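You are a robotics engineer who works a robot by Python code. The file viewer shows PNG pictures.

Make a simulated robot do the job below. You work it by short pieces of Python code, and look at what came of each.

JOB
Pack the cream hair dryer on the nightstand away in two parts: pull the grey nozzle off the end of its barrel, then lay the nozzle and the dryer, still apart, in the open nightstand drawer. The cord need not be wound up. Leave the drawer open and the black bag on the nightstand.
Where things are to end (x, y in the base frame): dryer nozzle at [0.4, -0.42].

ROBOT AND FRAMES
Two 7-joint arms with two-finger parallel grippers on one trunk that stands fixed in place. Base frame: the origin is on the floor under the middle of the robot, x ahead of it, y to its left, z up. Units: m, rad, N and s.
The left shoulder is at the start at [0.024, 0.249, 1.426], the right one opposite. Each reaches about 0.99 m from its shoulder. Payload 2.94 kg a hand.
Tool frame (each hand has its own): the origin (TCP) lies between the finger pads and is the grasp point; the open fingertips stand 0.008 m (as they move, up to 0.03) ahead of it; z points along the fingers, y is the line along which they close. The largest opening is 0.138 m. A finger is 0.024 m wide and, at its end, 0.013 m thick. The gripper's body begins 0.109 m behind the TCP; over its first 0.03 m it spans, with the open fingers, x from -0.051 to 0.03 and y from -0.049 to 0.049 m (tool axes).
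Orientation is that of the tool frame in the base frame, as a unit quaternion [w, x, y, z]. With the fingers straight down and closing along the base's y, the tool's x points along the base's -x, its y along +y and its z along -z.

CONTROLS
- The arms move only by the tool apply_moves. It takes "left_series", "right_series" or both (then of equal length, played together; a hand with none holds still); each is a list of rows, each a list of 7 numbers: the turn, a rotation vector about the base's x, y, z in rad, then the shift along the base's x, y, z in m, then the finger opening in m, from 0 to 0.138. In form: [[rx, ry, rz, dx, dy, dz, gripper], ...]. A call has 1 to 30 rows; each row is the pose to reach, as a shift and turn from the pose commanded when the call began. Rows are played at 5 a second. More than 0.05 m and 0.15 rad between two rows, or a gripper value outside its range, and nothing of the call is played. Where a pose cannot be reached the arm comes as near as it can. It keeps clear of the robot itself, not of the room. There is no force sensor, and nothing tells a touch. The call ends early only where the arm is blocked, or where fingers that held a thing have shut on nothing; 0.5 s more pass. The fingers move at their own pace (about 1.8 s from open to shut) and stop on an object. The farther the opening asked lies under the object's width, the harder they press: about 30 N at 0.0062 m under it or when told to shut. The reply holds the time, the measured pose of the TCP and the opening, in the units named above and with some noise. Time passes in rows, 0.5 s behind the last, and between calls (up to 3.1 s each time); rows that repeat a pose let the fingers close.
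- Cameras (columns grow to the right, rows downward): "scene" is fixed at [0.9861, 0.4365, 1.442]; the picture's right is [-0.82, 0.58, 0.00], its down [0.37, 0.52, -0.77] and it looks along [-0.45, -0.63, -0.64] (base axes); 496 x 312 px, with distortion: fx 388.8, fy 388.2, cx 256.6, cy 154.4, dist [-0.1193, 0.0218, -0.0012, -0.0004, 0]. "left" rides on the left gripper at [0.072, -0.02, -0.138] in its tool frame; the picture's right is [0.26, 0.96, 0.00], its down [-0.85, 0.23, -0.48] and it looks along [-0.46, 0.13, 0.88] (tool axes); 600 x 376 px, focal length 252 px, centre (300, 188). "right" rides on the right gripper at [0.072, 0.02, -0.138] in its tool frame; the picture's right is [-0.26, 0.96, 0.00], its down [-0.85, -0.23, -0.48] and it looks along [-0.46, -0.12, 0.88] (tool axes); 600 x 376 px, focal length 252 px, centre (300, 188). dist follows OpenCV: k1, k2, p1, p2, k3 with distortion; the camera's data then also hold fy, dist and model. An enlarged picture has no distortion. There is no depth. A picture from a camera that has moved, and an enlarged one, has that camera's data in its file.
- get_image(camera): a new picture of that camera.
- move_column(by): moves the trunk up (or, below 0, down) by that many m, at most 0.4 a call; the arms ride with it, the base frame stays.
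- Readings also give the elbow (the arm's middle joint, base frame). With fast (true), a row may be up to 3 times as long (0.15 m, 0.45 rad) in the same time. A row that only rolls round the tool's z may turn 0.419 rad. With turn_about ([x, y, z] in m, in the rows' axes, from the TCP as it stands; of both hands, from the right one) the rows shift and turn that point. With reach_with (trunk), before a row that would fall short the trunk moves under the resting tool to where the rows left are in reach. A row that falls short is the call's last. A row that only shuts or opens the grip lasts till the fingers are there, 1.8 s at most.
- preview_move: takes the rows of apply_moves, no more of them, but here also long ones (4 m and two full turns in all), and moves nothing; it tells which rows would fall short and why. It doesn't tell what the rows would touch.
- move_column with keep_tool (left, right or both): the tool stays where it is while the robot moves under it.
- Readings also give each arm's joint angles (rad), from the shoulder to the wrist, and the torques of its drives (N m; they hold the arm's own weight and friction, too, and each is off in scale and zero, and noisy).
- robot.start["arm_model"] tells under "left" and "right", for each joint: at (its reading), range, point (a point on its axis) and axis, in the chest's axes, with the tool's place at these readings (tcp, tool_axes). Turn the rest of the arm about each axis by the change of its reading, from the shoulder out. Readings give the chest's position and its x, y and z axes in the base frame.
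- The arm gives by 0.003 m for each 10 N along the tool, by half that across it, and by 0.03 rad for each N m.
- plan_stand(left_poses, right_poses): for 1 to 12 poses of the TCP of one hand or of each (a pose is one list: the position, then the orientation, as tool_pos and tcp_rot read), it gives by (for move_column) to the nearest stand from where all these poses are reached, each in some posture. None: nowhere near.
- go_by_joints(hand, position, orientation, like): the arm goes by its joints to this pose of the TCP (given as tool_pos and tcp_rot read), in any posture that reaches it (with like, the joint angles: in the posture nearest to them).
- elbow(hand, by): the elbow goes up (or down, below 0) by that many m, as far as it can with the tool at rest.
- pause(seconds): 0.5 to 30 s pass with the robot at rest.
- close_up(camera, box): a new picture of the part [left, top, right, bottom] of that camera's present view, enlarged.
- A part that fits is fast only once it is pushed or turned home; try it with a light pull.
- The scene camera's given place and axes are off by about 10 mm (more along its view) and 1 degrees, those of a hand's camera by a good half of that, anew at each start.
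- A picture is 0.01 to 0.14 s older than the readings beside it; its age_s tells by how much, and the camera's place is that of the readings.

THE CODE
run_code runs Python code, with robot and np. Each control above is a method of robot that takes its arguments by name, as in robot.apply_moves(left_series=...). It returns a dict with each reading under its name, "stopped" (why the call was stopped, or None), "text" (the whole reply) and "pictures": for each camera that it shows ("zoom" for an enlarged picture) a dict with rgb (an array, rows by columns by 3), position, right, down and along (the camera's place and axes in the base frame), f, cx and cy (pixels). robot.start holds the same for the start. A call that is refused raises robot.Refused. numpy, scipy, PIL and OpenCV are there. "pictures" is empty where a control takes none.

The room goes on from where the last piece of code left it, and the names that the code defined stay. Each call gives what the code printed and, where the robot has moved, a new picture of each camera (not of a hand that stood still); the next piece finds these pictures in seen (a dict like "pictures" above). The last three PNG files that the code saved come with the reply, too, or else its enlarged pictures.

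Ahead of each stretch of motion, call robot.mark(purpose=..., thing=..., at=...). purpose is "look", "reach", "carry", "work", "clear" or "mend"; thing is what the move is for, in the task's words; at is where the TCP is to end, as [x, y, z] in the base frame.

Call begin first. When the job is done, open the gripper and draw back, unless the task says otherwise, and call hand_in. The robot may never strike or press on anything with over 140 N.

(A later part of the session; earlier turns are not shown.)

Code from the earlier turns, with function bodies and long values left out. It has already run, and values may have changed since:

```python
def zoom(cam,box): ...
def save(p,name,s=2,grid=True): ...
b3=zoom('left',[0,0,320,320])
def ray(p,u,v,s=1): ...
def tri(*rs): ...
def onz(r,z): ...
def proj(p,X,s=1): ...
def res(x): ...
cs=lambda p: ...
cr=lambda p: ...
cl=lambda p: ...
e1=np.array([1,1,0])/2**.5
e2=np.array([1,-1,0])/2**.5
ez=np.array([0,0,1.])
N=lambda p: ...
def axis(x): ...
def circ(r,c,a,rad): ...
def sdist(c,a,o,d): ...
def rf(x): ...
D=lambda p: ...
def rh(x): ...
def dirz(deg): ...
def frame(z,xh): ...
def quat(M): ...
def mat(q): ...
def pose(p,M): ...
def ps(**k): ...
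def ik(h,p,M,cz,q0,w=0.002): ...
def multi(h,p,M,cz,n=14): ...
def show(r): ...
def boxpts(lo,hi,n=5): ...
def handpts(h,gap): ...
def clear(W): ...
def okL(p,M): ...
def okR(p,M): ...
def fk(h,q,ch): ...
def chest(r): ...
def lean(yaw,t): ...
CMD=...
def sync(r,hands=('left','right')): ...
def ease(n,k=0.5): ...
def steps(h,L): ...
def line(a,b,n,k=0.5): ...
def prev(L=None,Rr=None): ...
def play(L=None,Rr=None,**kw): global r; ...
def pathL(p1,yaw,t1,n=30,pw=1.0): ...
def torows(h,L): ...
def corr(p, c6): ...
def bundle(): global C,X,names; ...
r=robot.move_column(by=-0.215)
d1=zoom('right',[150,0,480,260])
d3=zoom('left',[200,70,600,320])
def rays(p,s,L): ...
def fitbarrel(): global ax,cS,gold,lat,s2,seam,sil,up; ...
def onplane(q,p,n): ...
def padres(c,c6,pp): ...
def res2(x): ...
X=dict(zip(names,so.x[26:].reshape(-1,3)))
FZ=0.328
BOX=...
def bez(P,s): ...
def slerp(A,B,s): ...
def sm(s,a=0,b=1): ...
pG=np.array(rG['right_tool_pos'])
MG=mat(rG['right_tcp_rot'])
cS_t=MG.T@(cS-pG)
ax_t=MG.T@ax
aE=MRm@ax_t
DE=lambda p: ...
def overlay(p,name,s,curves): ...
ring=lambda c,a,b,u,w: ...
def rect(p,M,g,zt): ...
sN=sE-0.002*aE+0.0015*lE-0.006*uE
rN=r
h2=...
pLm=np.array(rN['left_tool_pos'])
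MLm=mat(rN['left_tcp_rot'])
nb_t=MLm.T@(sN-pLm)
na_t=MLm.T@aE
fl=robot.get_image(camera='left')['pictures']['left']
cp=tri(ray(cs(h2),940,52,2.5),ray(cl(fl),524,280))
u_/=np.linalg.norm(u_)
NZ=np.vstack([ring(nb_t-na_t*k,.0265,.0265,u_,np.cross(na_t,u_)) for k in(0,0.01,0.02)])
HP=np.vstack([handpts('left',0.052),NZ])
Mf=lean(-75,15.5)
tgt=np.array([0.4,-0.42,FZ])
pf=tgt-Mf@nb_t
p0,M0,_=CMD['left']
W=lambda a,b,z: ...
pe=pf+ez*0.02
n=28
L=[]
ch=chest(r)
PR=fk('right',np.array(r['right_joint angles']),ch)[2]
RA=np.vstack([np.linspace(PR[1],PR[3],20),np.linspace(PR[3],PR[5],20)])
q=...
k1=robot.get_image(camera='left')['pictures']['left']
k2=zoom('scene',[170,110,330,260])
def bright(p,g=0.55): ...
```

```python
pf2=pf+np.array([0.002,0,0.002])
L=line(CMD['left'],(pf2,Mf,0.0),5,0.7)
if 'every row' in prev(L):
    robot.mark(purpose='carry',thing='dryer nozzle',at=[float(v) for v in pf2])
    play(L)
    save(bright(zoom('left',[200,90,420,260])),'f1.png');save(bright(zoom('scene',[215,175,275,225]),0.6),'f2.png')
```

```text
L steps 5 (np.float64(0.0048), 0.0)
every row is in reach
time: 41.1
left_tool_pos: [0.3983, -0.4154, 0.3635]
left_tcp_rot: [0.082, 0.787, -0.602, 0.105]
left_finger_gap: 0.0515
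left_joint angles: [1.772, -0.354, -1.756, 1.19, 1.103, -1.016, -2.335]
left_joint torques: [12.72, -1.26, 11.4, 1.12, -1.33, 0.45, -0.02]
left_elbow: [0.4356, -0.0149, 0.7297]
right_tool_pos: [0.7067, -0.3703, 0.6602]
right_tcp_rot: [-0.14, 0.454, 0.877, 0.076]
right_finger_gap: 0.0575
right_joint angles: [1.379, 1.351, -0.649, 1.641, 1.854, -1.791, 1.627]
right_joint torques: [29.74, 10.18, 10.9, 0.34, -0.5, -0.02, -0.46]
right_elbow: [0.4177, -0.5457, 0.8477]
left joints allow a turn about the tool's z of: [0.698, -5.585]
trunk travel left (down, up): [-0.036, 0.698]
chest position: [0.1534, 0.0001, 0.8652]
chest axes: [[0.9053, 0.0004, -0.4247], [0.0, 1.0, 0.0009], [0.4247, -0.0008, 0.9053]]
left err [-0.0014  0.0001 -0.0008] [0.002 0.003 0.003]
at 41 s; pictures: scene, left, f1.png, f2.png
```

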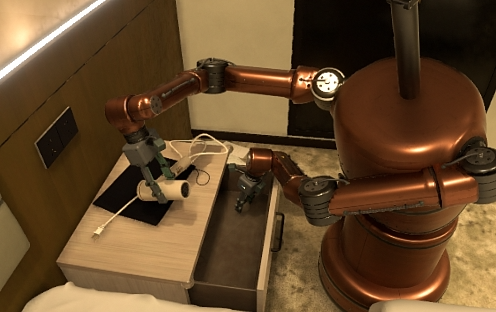

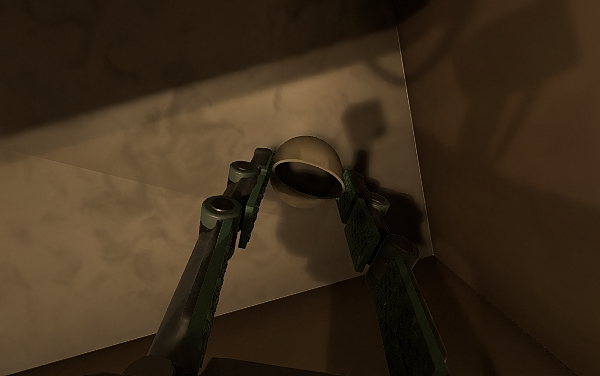

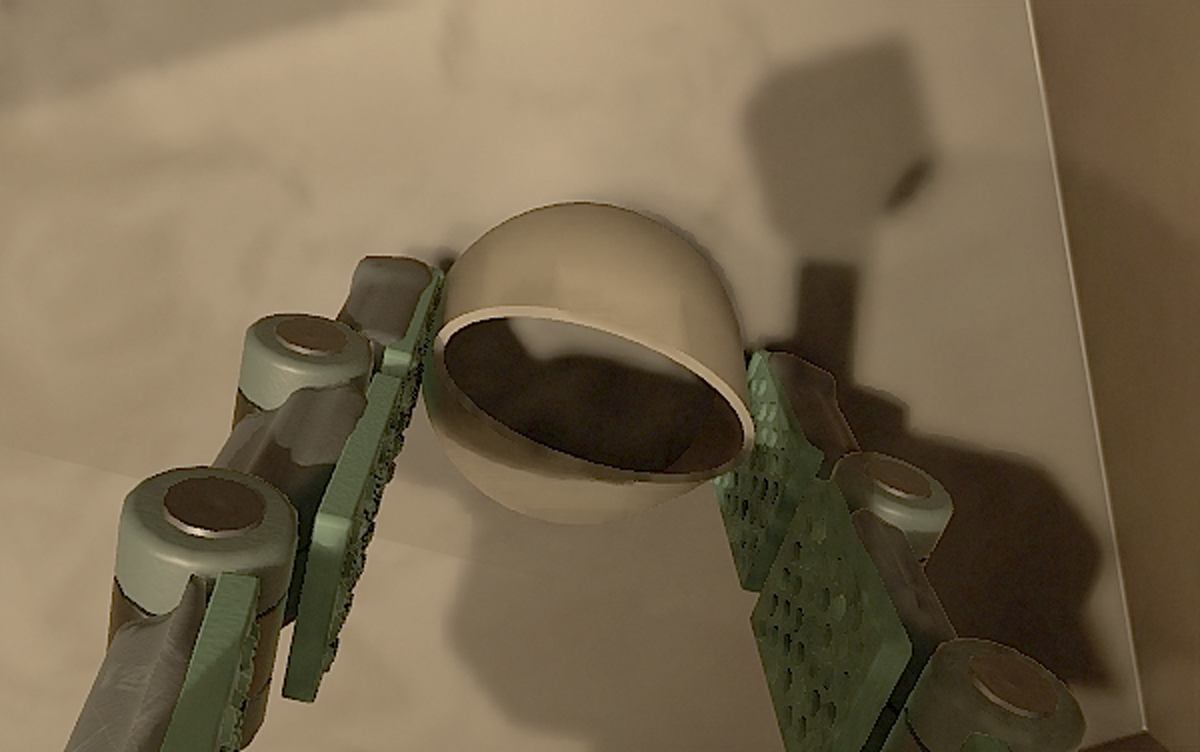

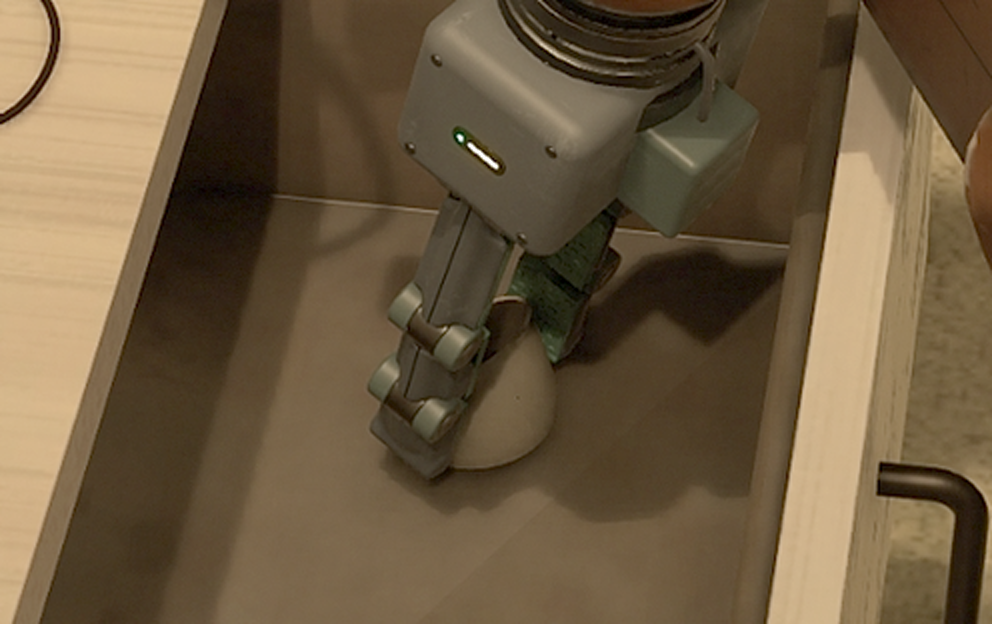

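```python
m0=zoom('left',[250,120,370,220])
pRest=W(0.51,0.47,0.72)
robot.mark(purpose='clear',thing='dryer nozzle',at=[float(v) for v in pRest])
play([(CMD['left'][0],CMD['left'][1],0.075)])
m1=zoom('left',[250,120,370,220]);rO=r
save(bright(m0),'f1.png');save(bright(m1),'f2.png')
p0,M0,_=CMD['left'];HP=handpts('left',0.078)
L=[]
for s in ease(26,0.6):
    p=bez([p0,p0+ez*0.12-e2*0.015,W(0.02,0.54,0.56),W(0.25,0.50,0.62),pRest],s)
    k=sm(s,0.08,0.8)
    L.append((p,lean(-75+20*k,15.5+(45-15.5)*k),0.075))
ch=chest(r);q=np.array(r['left_joint angles'])
for p,M,g in L[1::2]:
    Wd=HP@M.T+p;c=clear(Wd);q,e=ik('left',p,M,ch,q);P=fk('left',q,ch)[2]
    print(N(p),c['top'],c['front'],c['inner'],'wrist',N(P[5]).round(2),'elb',N(P[3]).round(2),'Rarm',np.linalg.norm(RA-P[5],axis=1).min().round(2),'cord',np.linalg.norm(Wd-cp[0],axis=1).min().round(3),'barrel',np.linalg.norm(Wd-sN,axis=1).min().round(3),q.round(1),round(e,3))
prev(L)
```

```text
time: 41.8
left_tool_pos: [0.3982, -0.4154, 0.3635]
left_tcp_rot: [0.083, 0.787, -0.602, 0.104]
left_finger_gap: 0.0746
left_joint angles: [1.772, -0.356, -1.756, 1.189, 1.105, -1.018, -2.337]
left_joint torques: [13.53, -2.24, 11.44, 0.69, -1.24, 0.39, -0.08]
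left_elbow: [0.4356, -0.0149, 0.7297]
right_tool_pos: [0.7066, -0.3703, 0.6602]
right_tcp_rot: [-0.139, 0.454, 0.876, 0.076]
right_finger_gap: 0.0575
right_joint angles: [1.379, 1.351, -0.649, 1.641, 1.854, -1.791, 1.627]
right_joint torques: [30.18, 10.04, 10.76, 0.25, -0.49, -0.06, -0.44]
right_elbow: [0.4177, -0.5457, 0.8477]
left joints allow a turn about the tool's z of: [0.698, -5.585]
trunk travel left (down, up): [-0.036, 0.698]
chest position: [0.1534, 0.0001, 0.8652]
chest axes: [[0.9053, 0.0004, -0.4247], [0.0, 1.0, 0.001], [0.4247, -0.0009, 0.9053]]
left err [-0.0015  0.0001 -0.0008] [0.002 0.006 0.002]
[-0.0108  0.5739  0.3835] 0.021 0.026 0.019 wrist [0.02 0.51 0.63] elb [0.31 0.32 0.74] Rarm 0.24 cord 0.034 barrel 0.232 [ 1.8 -0.3 -1.7  1.2  1.1 -1.  -2.3] 0.0
[-0.0087  0.57    0.4097] 0.041 0.028 0.033 wrist [0.03 0.51 0.66] elb [0.32 0.33 0.75] Rarm 0.22 cord 0.016 barrel 0.23 [ 1.8 -0.3 -1.7  1.3  1.1 -1.1 -2.3] 0.0
[-0.0023  0.5647  0.4402] 0.053 0.041 0.034 wrist [0.03 0.5  0.69] elb [0.34 0.33 0.77] Rarm 0.2 cord 0.031 barrel 0.232 [ 1.9 -0.2 -1.6  1.4  1.1 -1.1 -2.2] 0.0
[0.0114 0.5577 0.4727] 0.053 0.042 0.037 wrist [0.05 0.48 0.71] elb [0.37 0.33 0.78] Rarm 0.18 cord 0.063 barrel 0.23 [ 1.9 -0.2 -1.6  1.6  1.  -1.2 -2.1] 0.0
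[0.036  0.5491 0.5057] 0.058 0.046 0.05 wrist [0.08 0.45 0.74] elb [0.41 0.32 0.78] Rarm 0.18 cord 0.113 barrel 0.211 [ 1.9 -0.  -1.6  1.8  0.9 -1.2 -2. ] 0.0
[0.0741 0.5389 0.538 ] 0.068 0.056 0.063 wrist [0.12 0.41 0.76] elb [0.46 0.31 0.78] Rarm 0.19 cord 0.124 barrel 0.197 [ 1.9  0.1 -1.6  2.   0.8 -1.3 -1.9] 0.0
[0.1262 0.5274 0.5694] 0.088 0.072 0.086 wrist [0.17 0.38 0.78] elb [0.51 0.28 0.78] Rarm 0.23 cord 0.147 barrel 0.177 [ 1.8  0.2 -1.6  2.1  0.6 -1.3 -1.8] 0.0
[0.1906 0.5153 0.5997] 0.115 0.091 0.112 wrist [0.23 0.35 0.79] elb [0.57 0.24 0.79] Rarm 0.27 cord 0.199 barrel 0.161 [ 1.8  0.4 -1.6  2.3  0.5 -1.3 -1.7] 0.0
[0.2633 0.5032 0.6289] 0.144 0.114 0.139 wrist [0.3  0.33 0.81] elb [0.62 0.18 0.81] Rarm 0.33 cord 0.27 barrel 0.168 [ 1.8  0.6 -1.5  2.4  0.5 -1.2 -1.8] 0.0
[0.3383 0.4921 0.6567] 0.172 0.138 0.165 wrist [0.37 0.31 0.84] elb [0.66 0.11 0.84] Rarm 0.4 cord 0.346 barrel 0.185 [ 1.8  0.9 -1.5  2.4  0.6 -1.1 -1.9] 0.0
[0.4087 0.4825 0.6823] 0.197 0.162 0.19 wrist [0.44 0.3  0.86] elb [0.68 0.04 0.88] Rarm 0.47 cord 0.419 barrel 0.216 [ 1.8  1.1 -1.4  2.4  0.8 -0.9 -2.1] 0.0
[0.4678 0.475  0.704 ] 0.226 0.183 0.212 wrist [0.5  0.3  0.89] elb [ 0.69 -0.01  0.91] Rarm 0.53 cord 0.48 barrel 0.257 [ 1.8  1.2 -1.4  2.4  0.9 -0.8 -2.2] 0.0
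[0.51 0.47 0.72] 0.244 0.201 0.232 wrist [0.54 0.29 0.9 ] elb [ 0.68 -0.04  0.93] Rarm 0.58 cord 0.525 barrel 0.291 [ 1.9  1.3 -1.4  2.4  1.1 -0.7 -2.4] 0.0
L steps 26 (np.float64(0.0406), 0.06398898599625083)
every row is in reach
at 42 s; pictures: scene, left, f1.png, f2.png
```

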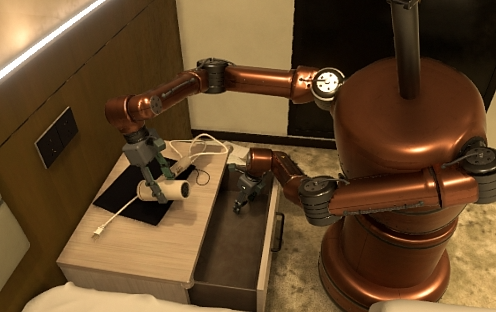

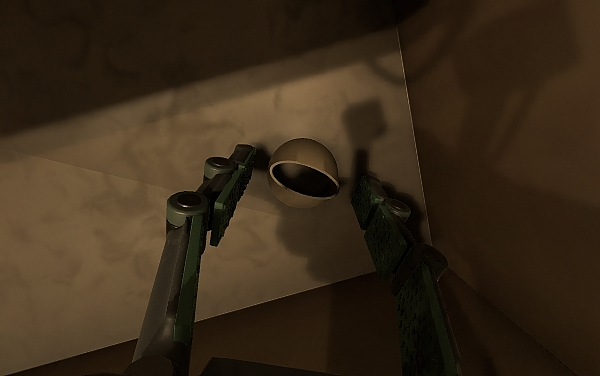

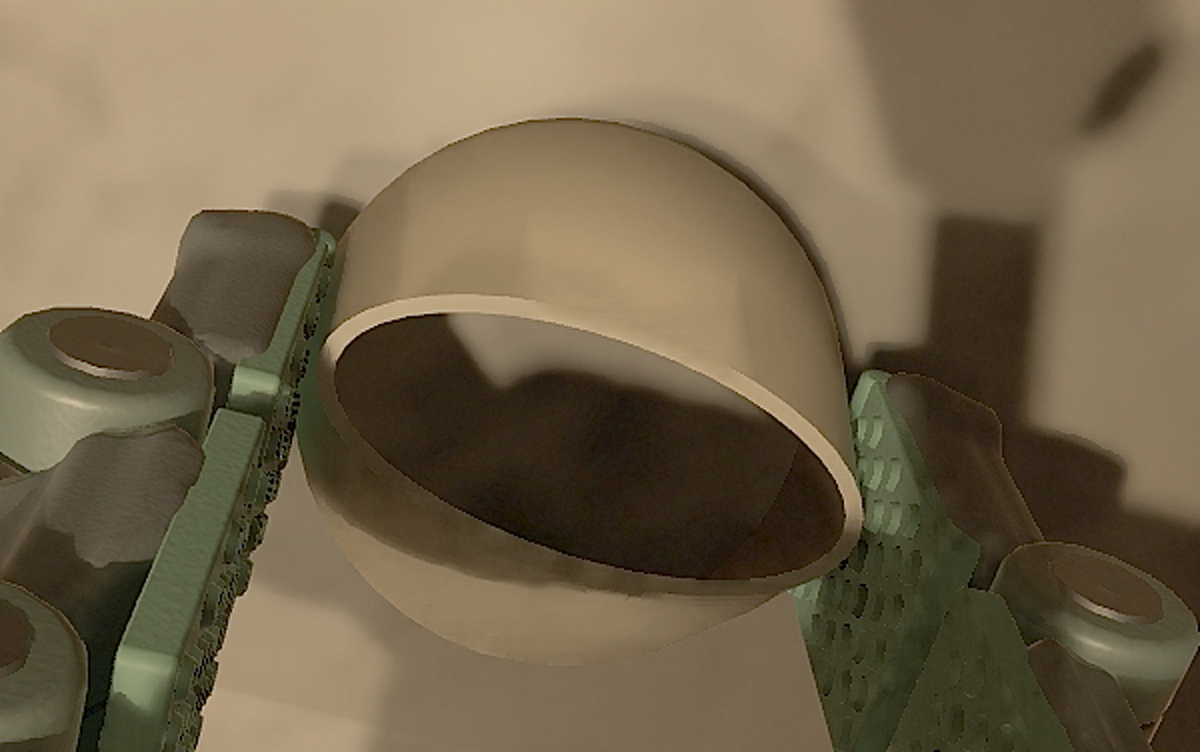

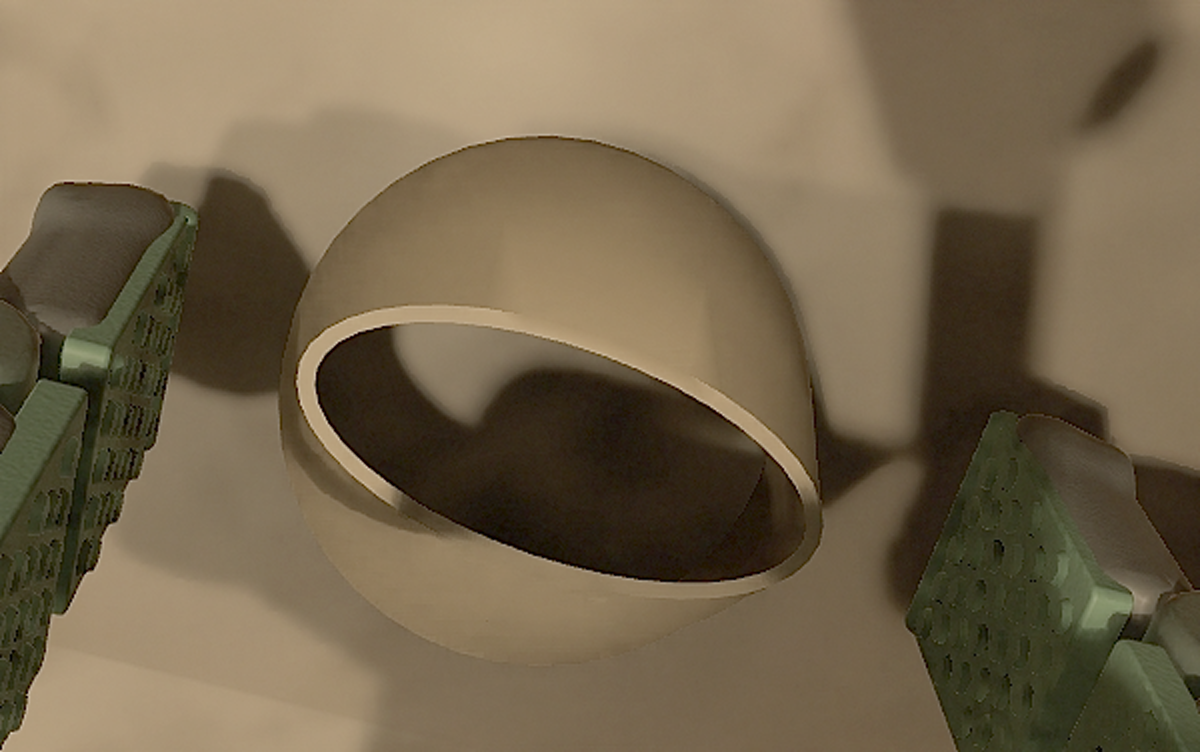

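```python
FZ=0.323
robot.mark(purpose='clear',thing='dryer nozzle',at=[float(v) for v in pRest])
play(L)
k1=robot.get_image(camera='left')['pictures']['left'];k3=robot.get_image(camera='right')['pictures']['right'];k2=zoom('scene',[70,110,320,312])
def seg(a,b,n=100): return np.linspace(W(*a),W(*b),n)
DR=[seg((-.152,.648,.5215),(.449,.648,.5215)),seg((-.128,.4655,.493),(.426,.4655,.493)),seg((-.102,.48,.464),(.401,.48,.464)),seg((.403,.48,.464),(.403,.65,.464),40),seg((-.103,.48,FZ),(.403,.48,FZ)),ring(np.array([0.4,-0.42,FZ]),.0265,.0265,e1,e2)]
overlay(cl(bright(k1,.7)),'o1.png',2.5,DR);overlay(cr(k3),'o2.png',2.5,DR);overlay(cs(bright(k2,.7)),'o3.png',3,DR)
```

```text
time: 47.6
left_tool_pos: [0.6897, 0.0281, 0.7193]
left_tcp_rot: [0.179, 0.819, -0.43, 0.336]
left_finger_gap: 0.0746
left_joint angles: [1.951, 1.34, -1.478, 2.358, 1.114, -0.696, -2.381]
left_joint torques: [15.15, 3.58, 13.35, -1.51, -1.54, 0.84, 0.05]
left_elbow: [0.4537, 0.5089, 0.9425]
right_tool_pos: [0.7066, -0.3701, 0.661]
right_tcp_rot: [-0.135, 0.455, 0.877, 0.072]
right_finger_gap: 0.0575
right_joint angles: [1.381, 1.351, -0.651, 1.646, 1.847, -1.792, 1.632]
right_joint torques: [30.28, 10.19, 10.76, 0.54, -0.5, -0.03, -0.43]
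right_elbow: [0.4155, -0.5486, 0.8513]
left joints allow a turn about the tool's z of: [0.698, -6.109]
trunk travel left (down, up): [-0.036, 0.698]
chest position: [0.1532, -0.0015, 0.8643]
chest axes: [[0.9054, 0.0001, -0.4247], [0.0, 1.0, 0.0003], [0.4247, -0.0003, 0.9054]]
left err [-0.0033 -0.0002 -0.0007] [ 0.001  0.006 -0.009]
at 48 s; pictures: scene, left, o1.png, o2.png, o3.png
```

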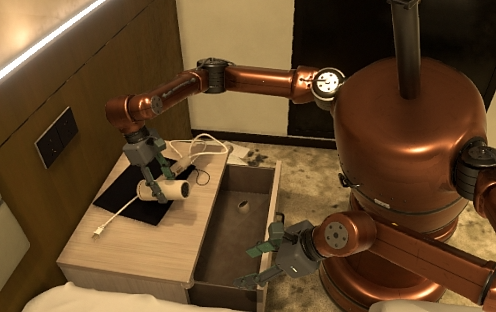

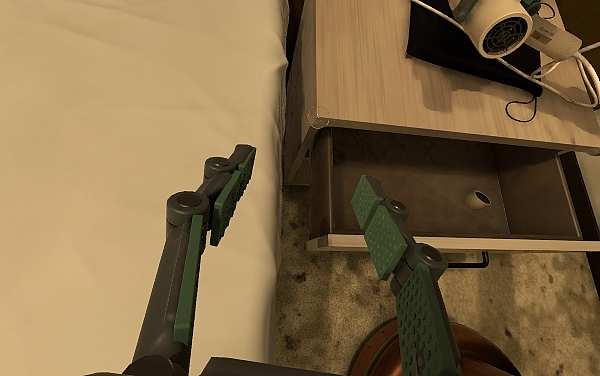

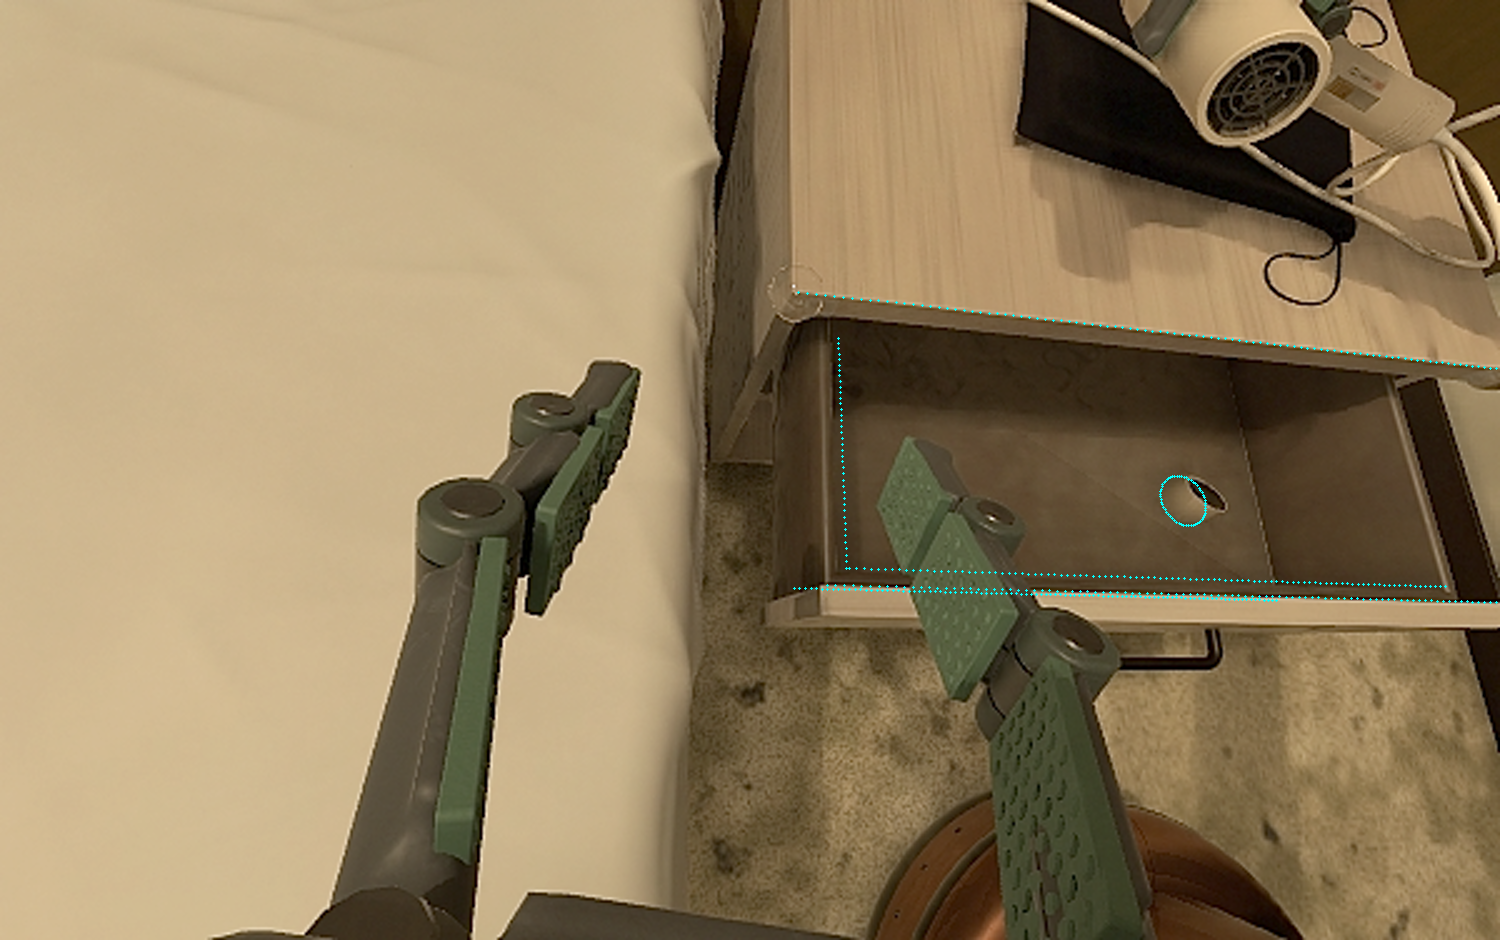

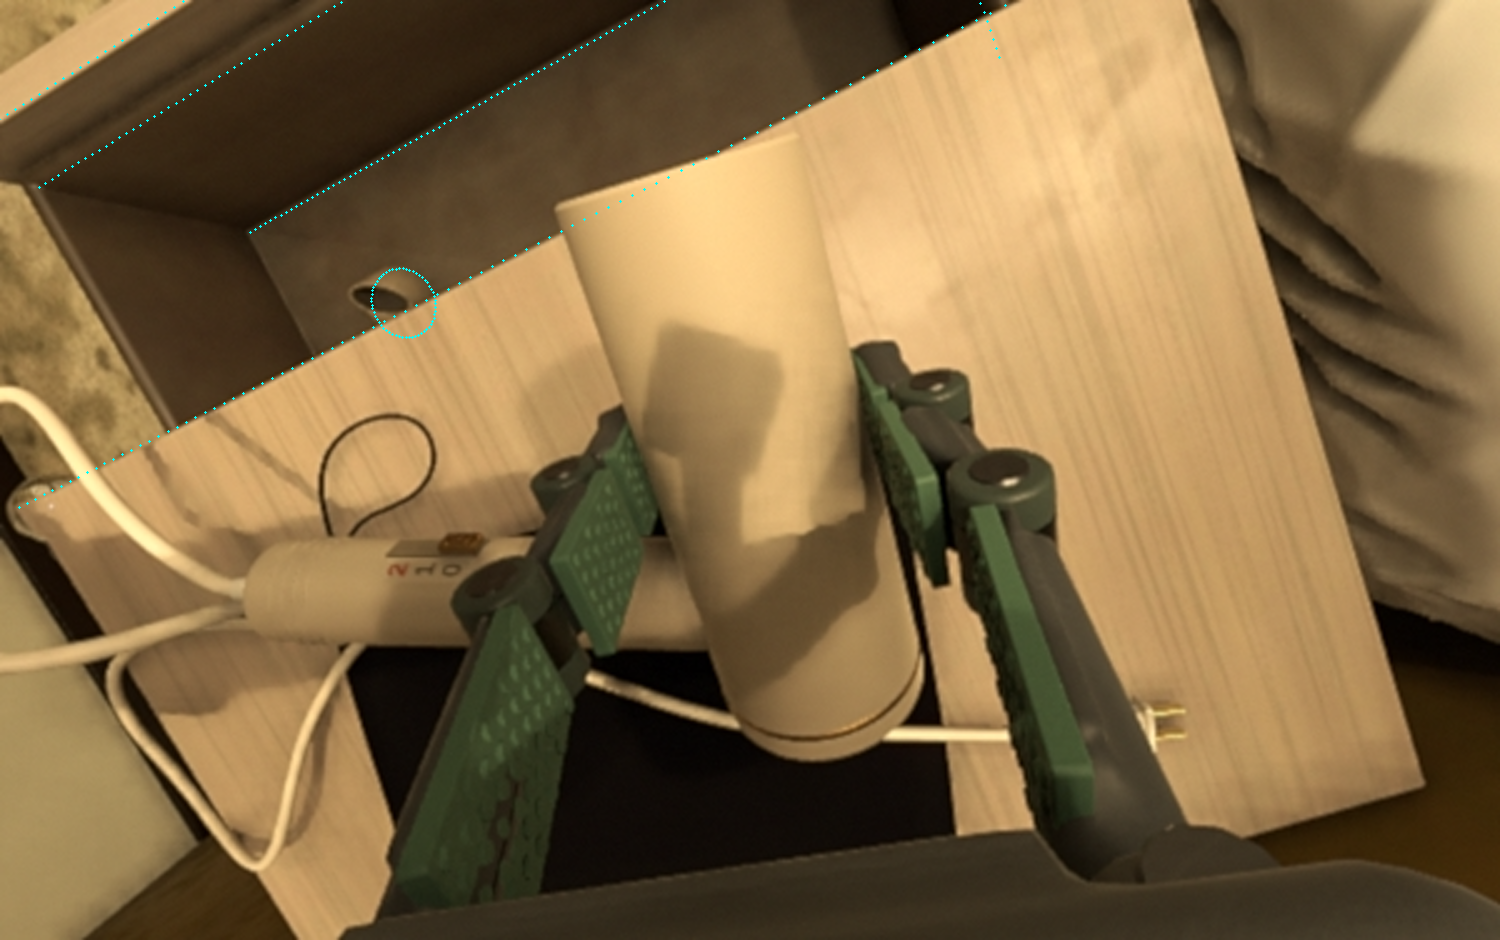

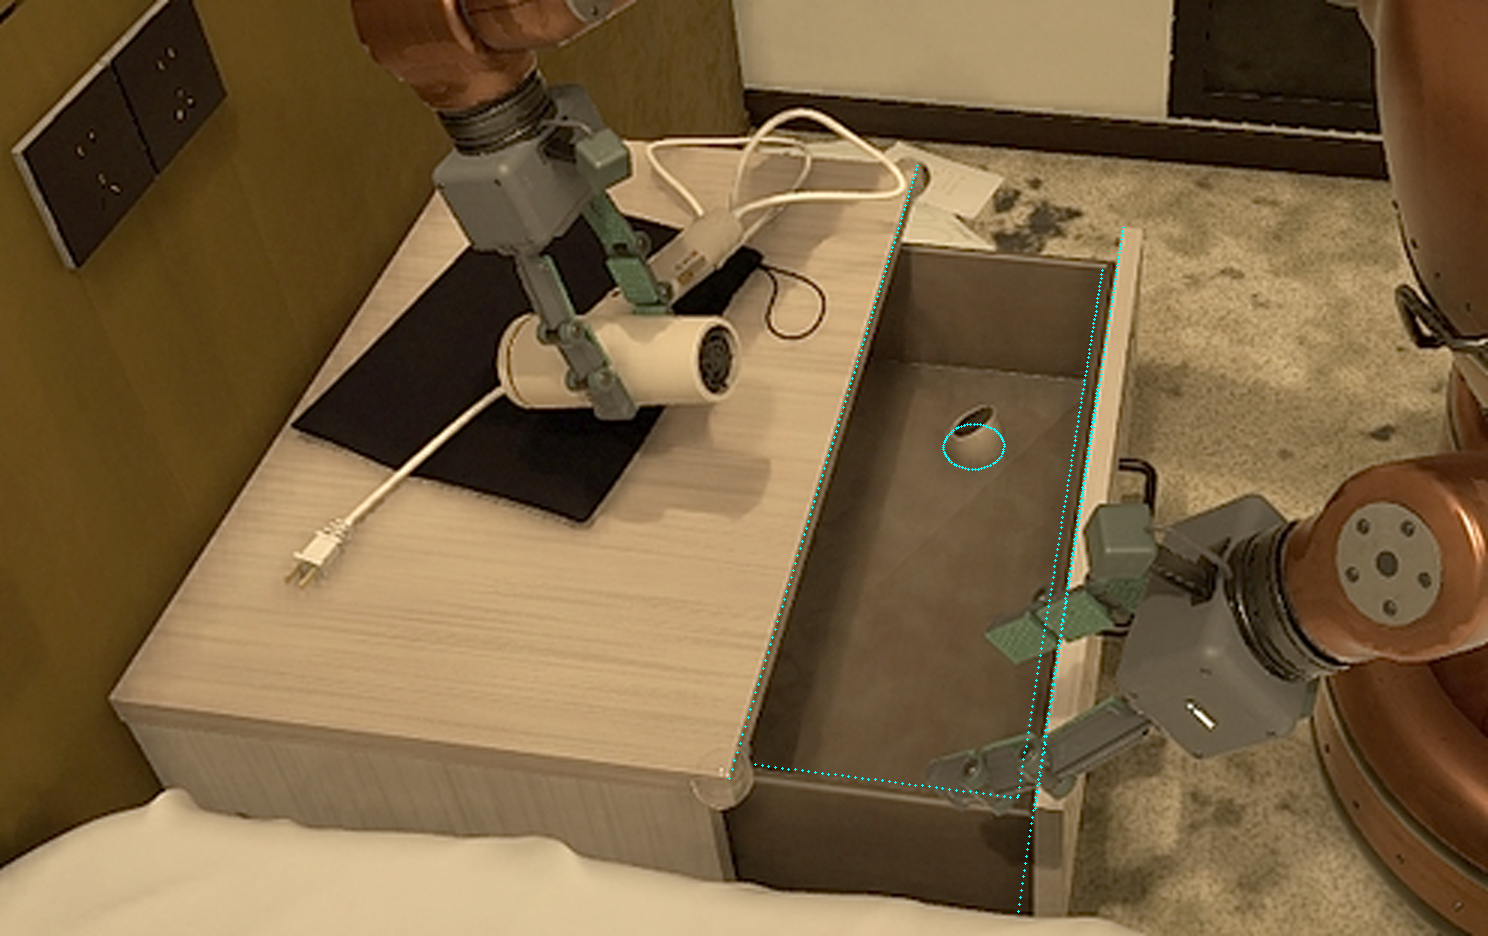

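```python
BOX['floor']=([-0.11,0.46,0.3],[0.417,0.9,FZ]);BOX['inner']=([-0.11,0.46,0.3],[0.413,0.478,0.464])
sF_t=cS_t-0.002*ax_t+np.array([0,0,0.002])
yl=np.array([0,1.,0]);zl=np.array([0,0,1.])
BP=np.vstack([ring(sF_t+ax_t*t,.0267+.005*t/.142,.0267+.005*t/.142,yl,zl) for t in np.linspace(0,0.155,16)]+[ring(sF_t+ax_t*t,q_,q_,yl,zl) for t in(0,0.155) for q_ in(0,.007,.014,.021)])
he_t=MG.T@(X['cordexit']-pG);hh_t=MG.T@(X['hinge']-ez*0.017-pG);print(he_t,hh_t)
BP=np.vstack([BP]+[ring(c,.017,.017,np.array([1.,0,0]),zl) for c in np.linspace(hh_t,he_t,5)])
HR=np.vstack([handpts('right',0.058),BP])
def MRt(yaw,th):
    d=dirz(yaw);t=np.radians(th);return frame(-ez*np.cos(t)-d*np.sin(t),-(d*np.cos(t)-ez*np.sin(t)))
for z in(0.56,0.54,0.52,0.50,0.48,0.46,0.44,0.42,0.40,0.38,0.367):
    row=[]
    for th in(0,6,12,18):
        best=max((min(v for k,v in clear(HR@MRt(-45,th).T+W(0.32,b,z)).items() if k!='floor'),-round(b,3)) for b in np.arange(0.53,0.60,0.003))
        row.append((th,best[0],float(-best[1])))
    print(z,row)
```

```text
[-0.01543298 -0.16849754  0.01658421] [-0.04036629 -0.05270751  0.01391002]
0.56 [(0, 0.027, 0.53), (6, 0.033, 0.53), (12, 0.037, 0.53), (18, 0.038, 0.53)]
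0.54 [(0, 0.013, 0.545), (6, 0.016, 0.545), (12, 0.022, 0.539), (18, 0.026, 0.536)]
0.52 [(0, 0.013, 0.548), (6, 0.01, 0.548), (12, 0.008, 0.548), (18, 0.011, 0.545)]
0.5 [(0, 0.007, 0.554), (6, 0.005, 0.554), (12, 0.008, 0.551), (18, 0.008, 0.551)]
0.48 [(0, 0.007, 0.554), (6, 0.004, 0.554), (12, 0.011, 0.566), (18, 0.017, 0.572)]
0.46 [(0, 0.013, 0.56), (6, 0.022, 0.572), (12, 0.028, 0.581), (18, 0.026, 0.581)]
0.44 [(0, 0.032, 0.578), (6, 0.024, 0.575), (12, 0.016, 0.569), (18, 0.007, 0.563)]
0.42 [(0, 0.026, 0.572), (6, 0.017, 0.569), (12, 0.01, 0.563), (18, 0.003, 0.56)]
0.4 [(0, 0.025, 0.572), (6, 0.016, 0.566), (12, 0.008, 0.563), (18, -0.001, 0.554)]
0.38 [(0, 0.025, 0.572), (6, 0.016, 0.566), (12, 0.007, 0.56), (18, -0.001, 0.554)]
0.367 [(0, 0.022, 0.575), (6, 0.016, 0.566), (12, 0.007, 0.56), (18, 0.0, 0.557)]
at 48 s; pictures: none, as the robot has not moved
```

```python
Md=MRt(-45,0);pA=W(0.323,0.549,0.572);pD=W(0.323,0.573,FZ+0.045)
p0,M0,_=CMD['right']
Rr=[(bez([p0,W(0.30,0.62,0.655),W(0.323,0.549,0.63),pA],s),slerp(M0,Md,sm(s,-0.0,0.85)),0.0) for s in ease(18,0.6)]
for p,M,g in Rr[1::2]: print(N(p),clear(HR@M.T+p))
if 'every row' in prev(None,Rr+line([pA,Md,0.0],(pD,Md,0.0),8)):
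    robot.mark(purpose='carry',thing='hair dryer',at=[float(v) for v in pD])
    play(None,Rr)
    def look():
        global k1,k2,k3
        k1=zoom('left',[290,0,600,300]);k3=robot.get_image(camera='right')['pictures']['right'];k2=zoom('scene',[70,110,320,312])
        pm=np.array(r['right_tool_pos']);Mm=mat(r['right_tcp_rot']);print(N(pm),clear(HR@Mm.T+pm))
        cv=[ring(sF_t,.0267,.0267,yl,zl)@Mm.T+pm,ring(sF_t+ax_t*.155,.031,.031,yl,zl)@Mm.T+pm]
        overlay(cl(bright(k1,.7)),'o1.png',2.5,DR+cv);overlay(cr(bright(k3,.8)),'o2.png',2.5,DR+cv);overlay(cs(bright(k2,.7)),'o3.png',3,DR+cv)
    look()
```

```text
[0.2512 0.7336 0.6588] {'top': 0.069, 'front': 0.243, 'inner': 0.253, 'sideR': 0.243, 'sideL': 0.194, 'floor': 0.268}
[0.2667 0.6965 0.6558] {'top': 0.068, 'front': 0.212, 'inner': 0.224, 'sideR': 0.253, 'sideL': 0.182, 'floor': 0.267}
[0.2831 0.656  0.6503] {'top': 0.067, 'front': 0.177, 'inner': 0.193, 'sideR': 0.263, 'sideL': 0.169, 'floor': 0.265}
[0.2978 0.6183 0.6416] {'top': 0.064, 'front': 0.144, 'inner': 0.163, 'sideR': 0.27, 'sideL': 0.155, 'floor': 0.262}
[0.3093 0.5879 0.6294] {'top': 0.058, 'front': 0.114, 'inner': 0.137, 'sideR': 0.275, 'sideL': 0.142, 'floor': 0.256}
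[0.3169 0.5667 0.6143] {'top': 0.047, 'front': 0.089, 'inner': 0.114, 'sideR': 0.276, 'sideL': 0.128, 'floor': 0.246}
[0.3211 0.5548 0.598 ] {'top': 0.034, 'front': 0.069, 'inner': 0.095, 'sideR': 0.274, 'sideL': 0.113, 'floor': 0.231}
[0.3227 0.5499 0.5829] {'top': 0.021, 'front': 0.053, 'inner': 0.079, 'sideR': 0.27, 'sideL': 0.098, 'floor': 0.216}
[0.323 0.549 0.572] {'top': 0.014, 'front': 0.042, 'inner': 0.068, 'sideR': 0.267, 'sideL': 0.088, 'floor': 0.205}
R steps 26 (np.float64(0.0317), 0.04513584596785889)
every row is in reach
time: 51.7
left_tool_pos: [0.6896, 0.0283, 0.7191]
left_tcp_rot: [0.178, 0.819, -0.429, 0.336]
left_finger_gap: 0.0746
left_joint angles: [1.95, 1.34, -1.478, 2.358, 1.11, -0.698, -2.377]
left_joint torques: [15.36, 3.92, 13.27, -1.11, -1.46, 0.95, -0.07]
left_elbow: [0.456, 0.5084, 0.9455]
right_tool_pos: [0.616, -0.1611, 0.5724]
right_tcp_rot: [0.0, 0.383, 0.924, 0.002]
right_finger_gap: 0.0575
right_joint angles: [1.398, 1.084, -0.906, 2.26, 1.414, -1.716, 2.217]
right_joint torques: [28.28, 6.28, 10.21, 2.16, -1.49, 0.01, -0.46]
right_elbow: [0.472, -0.4885, 0.7844]
right joints allow a turn about the tool's z of: [0.698, -5.236]
trunk travel left (down, up): [-0.036, 0.698]
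chest position: [0.153, -0.0013, 0.8646]
chest axes: [[0.9055, 0.0, -0.4243], [0.0, 1.0, 0.0], [0.4243, 0.0, 0.9055]]
right err [-0.0006 -0.0013  0.0004] [ 0.004 -0.002 -0.   ]
[0.3217 0.5495 0.5724] {'top': 0.014, 'front': 0.043, 'inner': 0.069, 'sideR': 0.266, 'sideL': 0.089, 'floor': 0.206}
at 52 s; pictures: scene, right, o1.png, o2.png, o3.png
```

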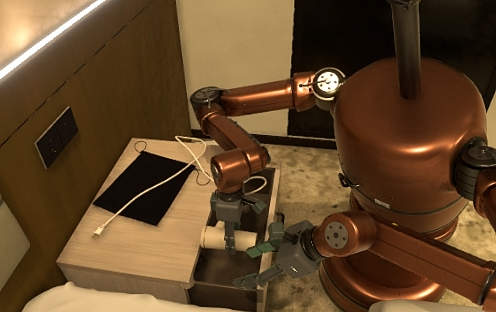

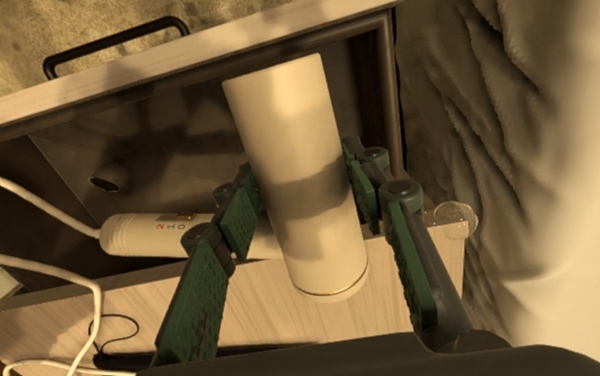

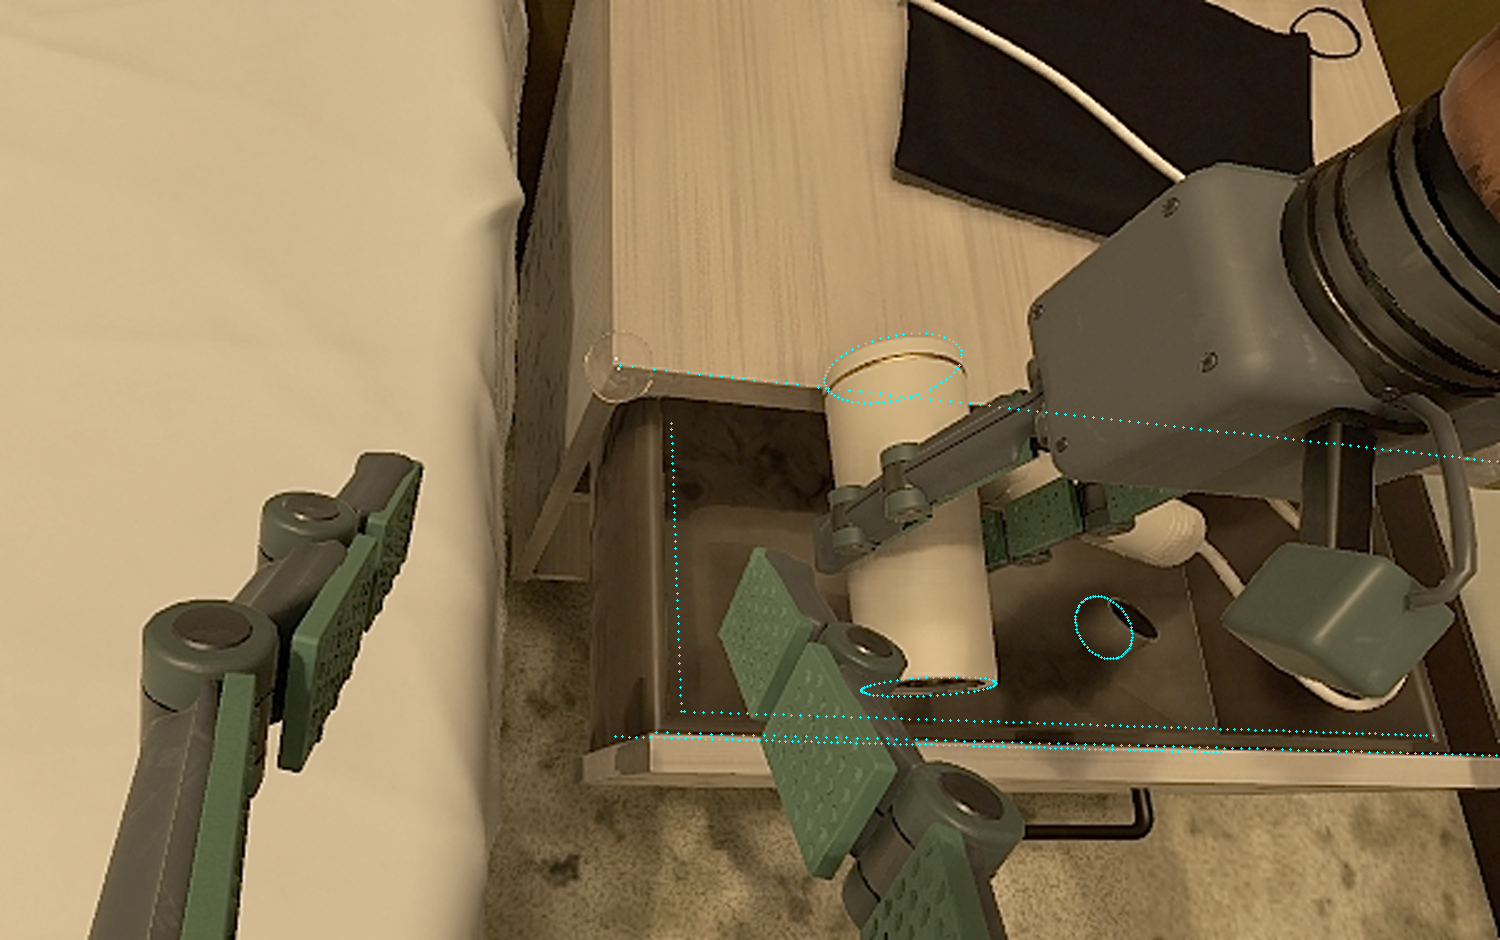

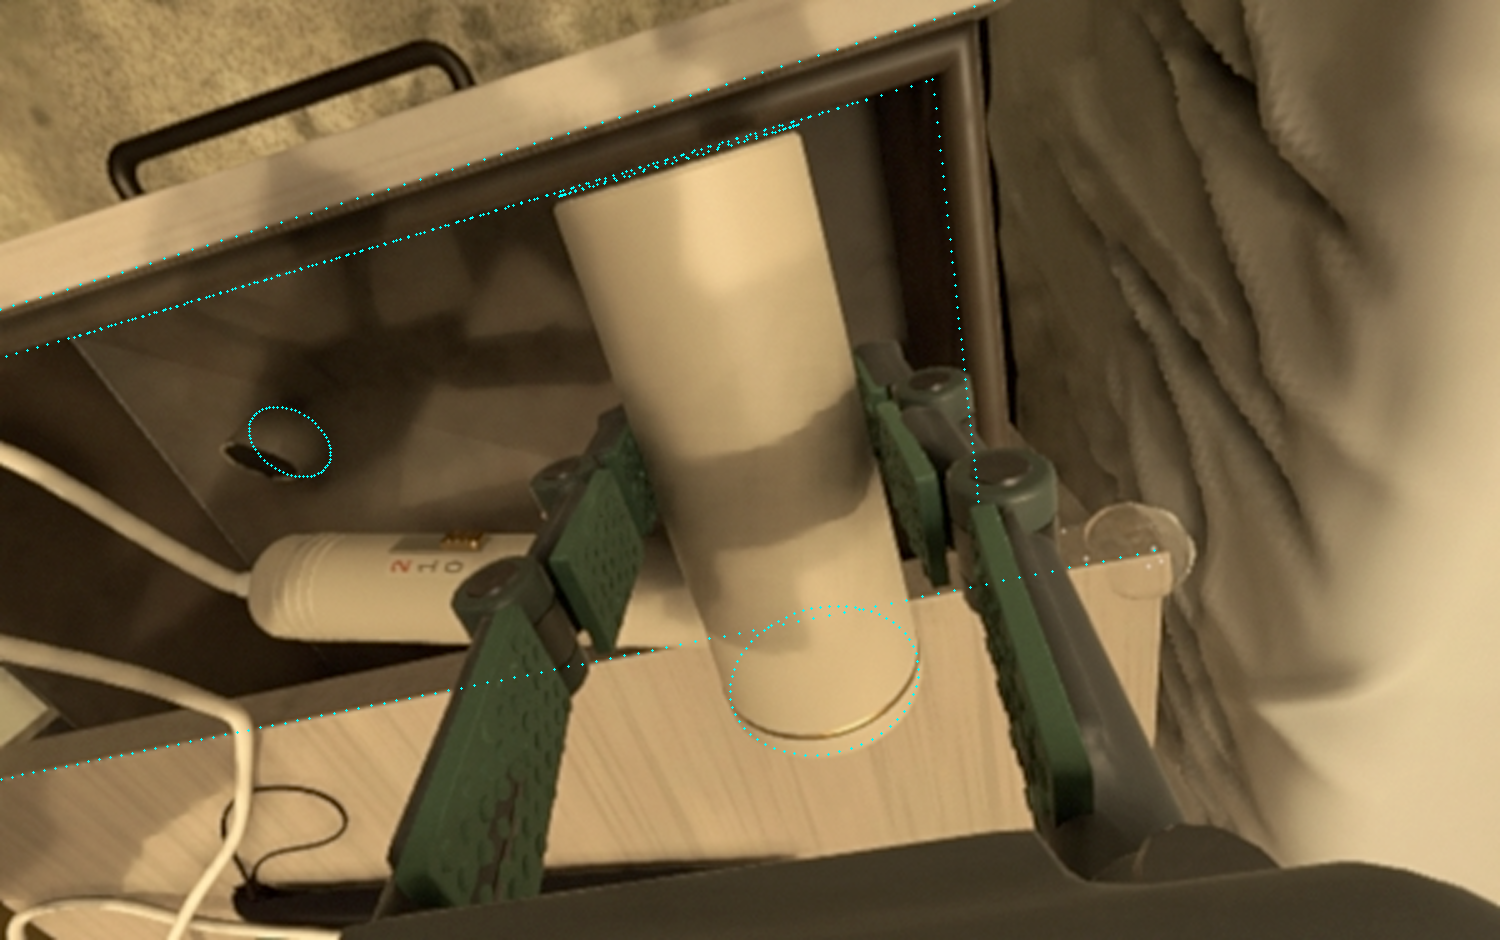

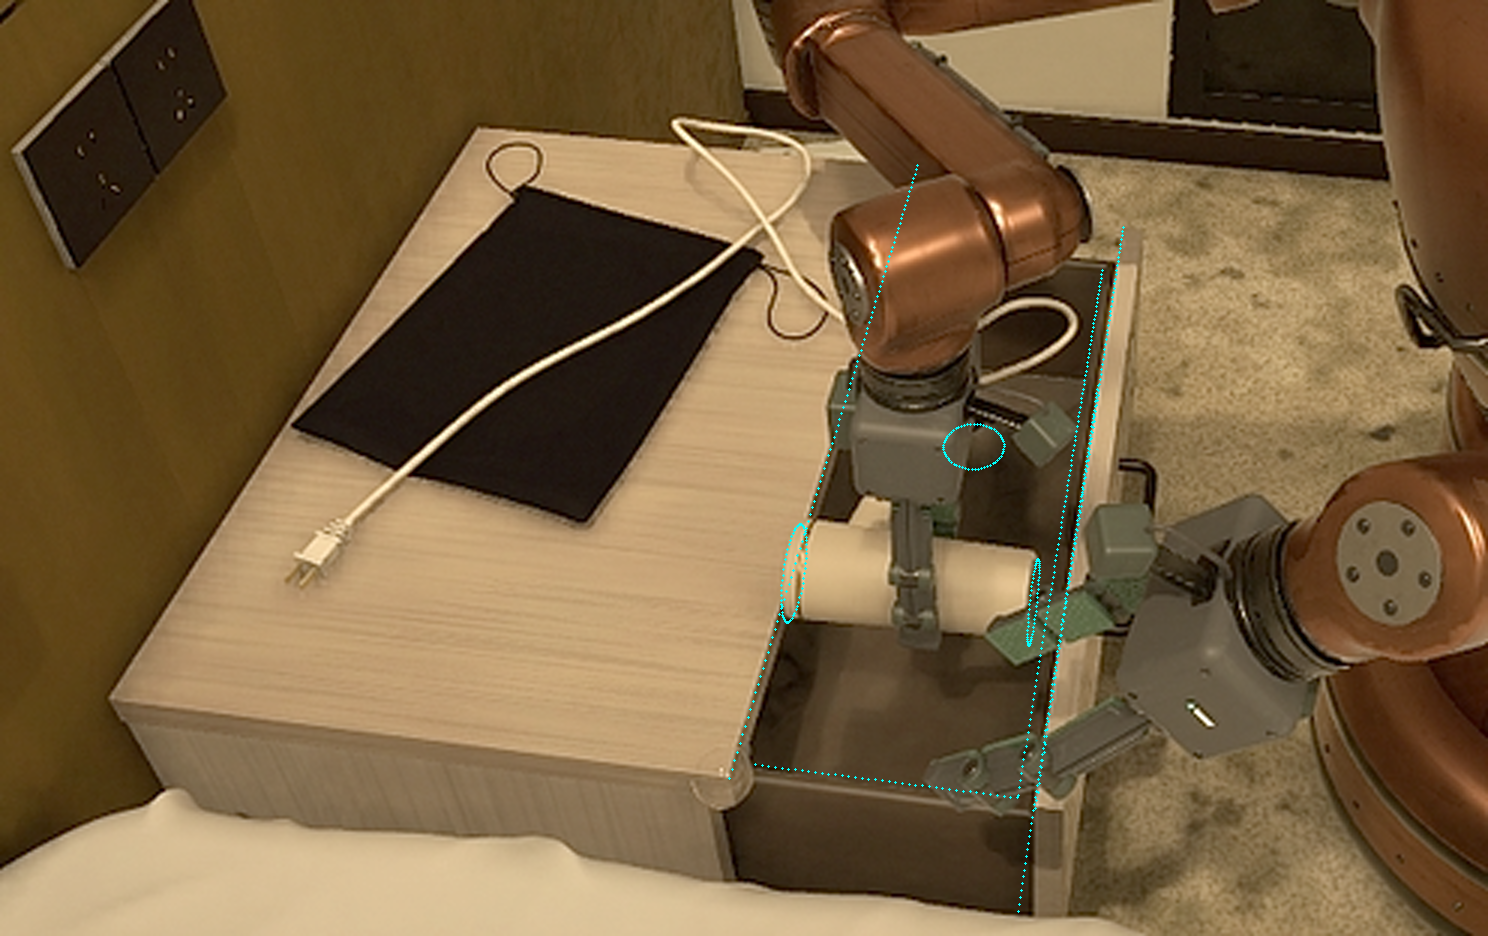

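```python
zs=0.572+(0.366-0.572)*ease(22,0.75)
Rr=[(W(0.323,np.interp(z,[0.366,0.42,0.45,0.47,0.505,0.53,0.572],[0.572,0.570,0.561,0.553,0.553,0.550,0.549]),z),Md,0.0) for z in zs]
print([min(v for k,v in clear(HR@M.T+p).items() if k!='floor') for p,M,g in Rr])
pD=Rr[-1][0]
if 'every row' in prev(None,Rr):
    robot.mark(purpose='carry',thing='hair dryer',at=[float(v) for v in pD])
    play(None,Rr);look()
```

```text
[0.013, 0.012, 0.012, 0.012, 0.012, 0.011, 0.01, 0.007, 0.007, 0.007, 0.007, 0.012, 0.016, 0.02, 0.024, 0.024, 0.024, 0.025, 0.025, 0.022, 0.02, 0.018]
R steps 22 (np.float64(0.0138), 8.925966643637978e-17)
every row is in reach
time: 56.5
left_tool_pos: [0.6896, 0.0284, 0.7191]
left_tcp_rot: [0.178, 0.819, -0.428, 0.338]
left_finger_gap: 0.0746
left_joint angles: [1.946, 1.339, -1.48, 2.356, 1.105, -0.696, -2.377]
left_joint torques: [15.49, 3.91, 13.67, -1.01, -1.44, 0.94, -0.11]
left_elbow: [0.4529, 0.5078, 0.9431]
right_tool_pos: [0.6322, -0.1776, 0.369]
right_tcp_rot: [-0.003, 0.384, 0.923, -0.015]
right_finger_gap: 0.0575
right_joint angles: [1.171, 0.93, -1.138, 1.955, 1.03, -1.463, 2.047]
right_joint torques: [26.98, 5.31, 8.74, 5.73, -1.91, 0.84, -0.54]
right_elbow: [0.4423, -0.4645, 0.6907]
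right joints allow a turn about the tool's z of: [1.571, -5.585]
trunk travel left (down, up): [-0.036, 0.698]
chest position: [0.1512, -0.0007, 0.8665]
chest axes: [[0.9064, -0.0001, -0.4224], [0.0, 1.0, -0.0001], [0.4224, 0.0001, 0.9064]]
right err [-0.0007 -0.0015  0.003 ] [-0.025  0.017 -0.003]
[0.3215 0.5726 0.369 ] {'top': 0.025, 'front': 0.02, 'inner': 0.026, 'sideR': 0.254, 'sideL': 0.029, 'floor': 0.003}
at 57 s; pictures: scene, right, o1.png, o2.png, o3.png
```

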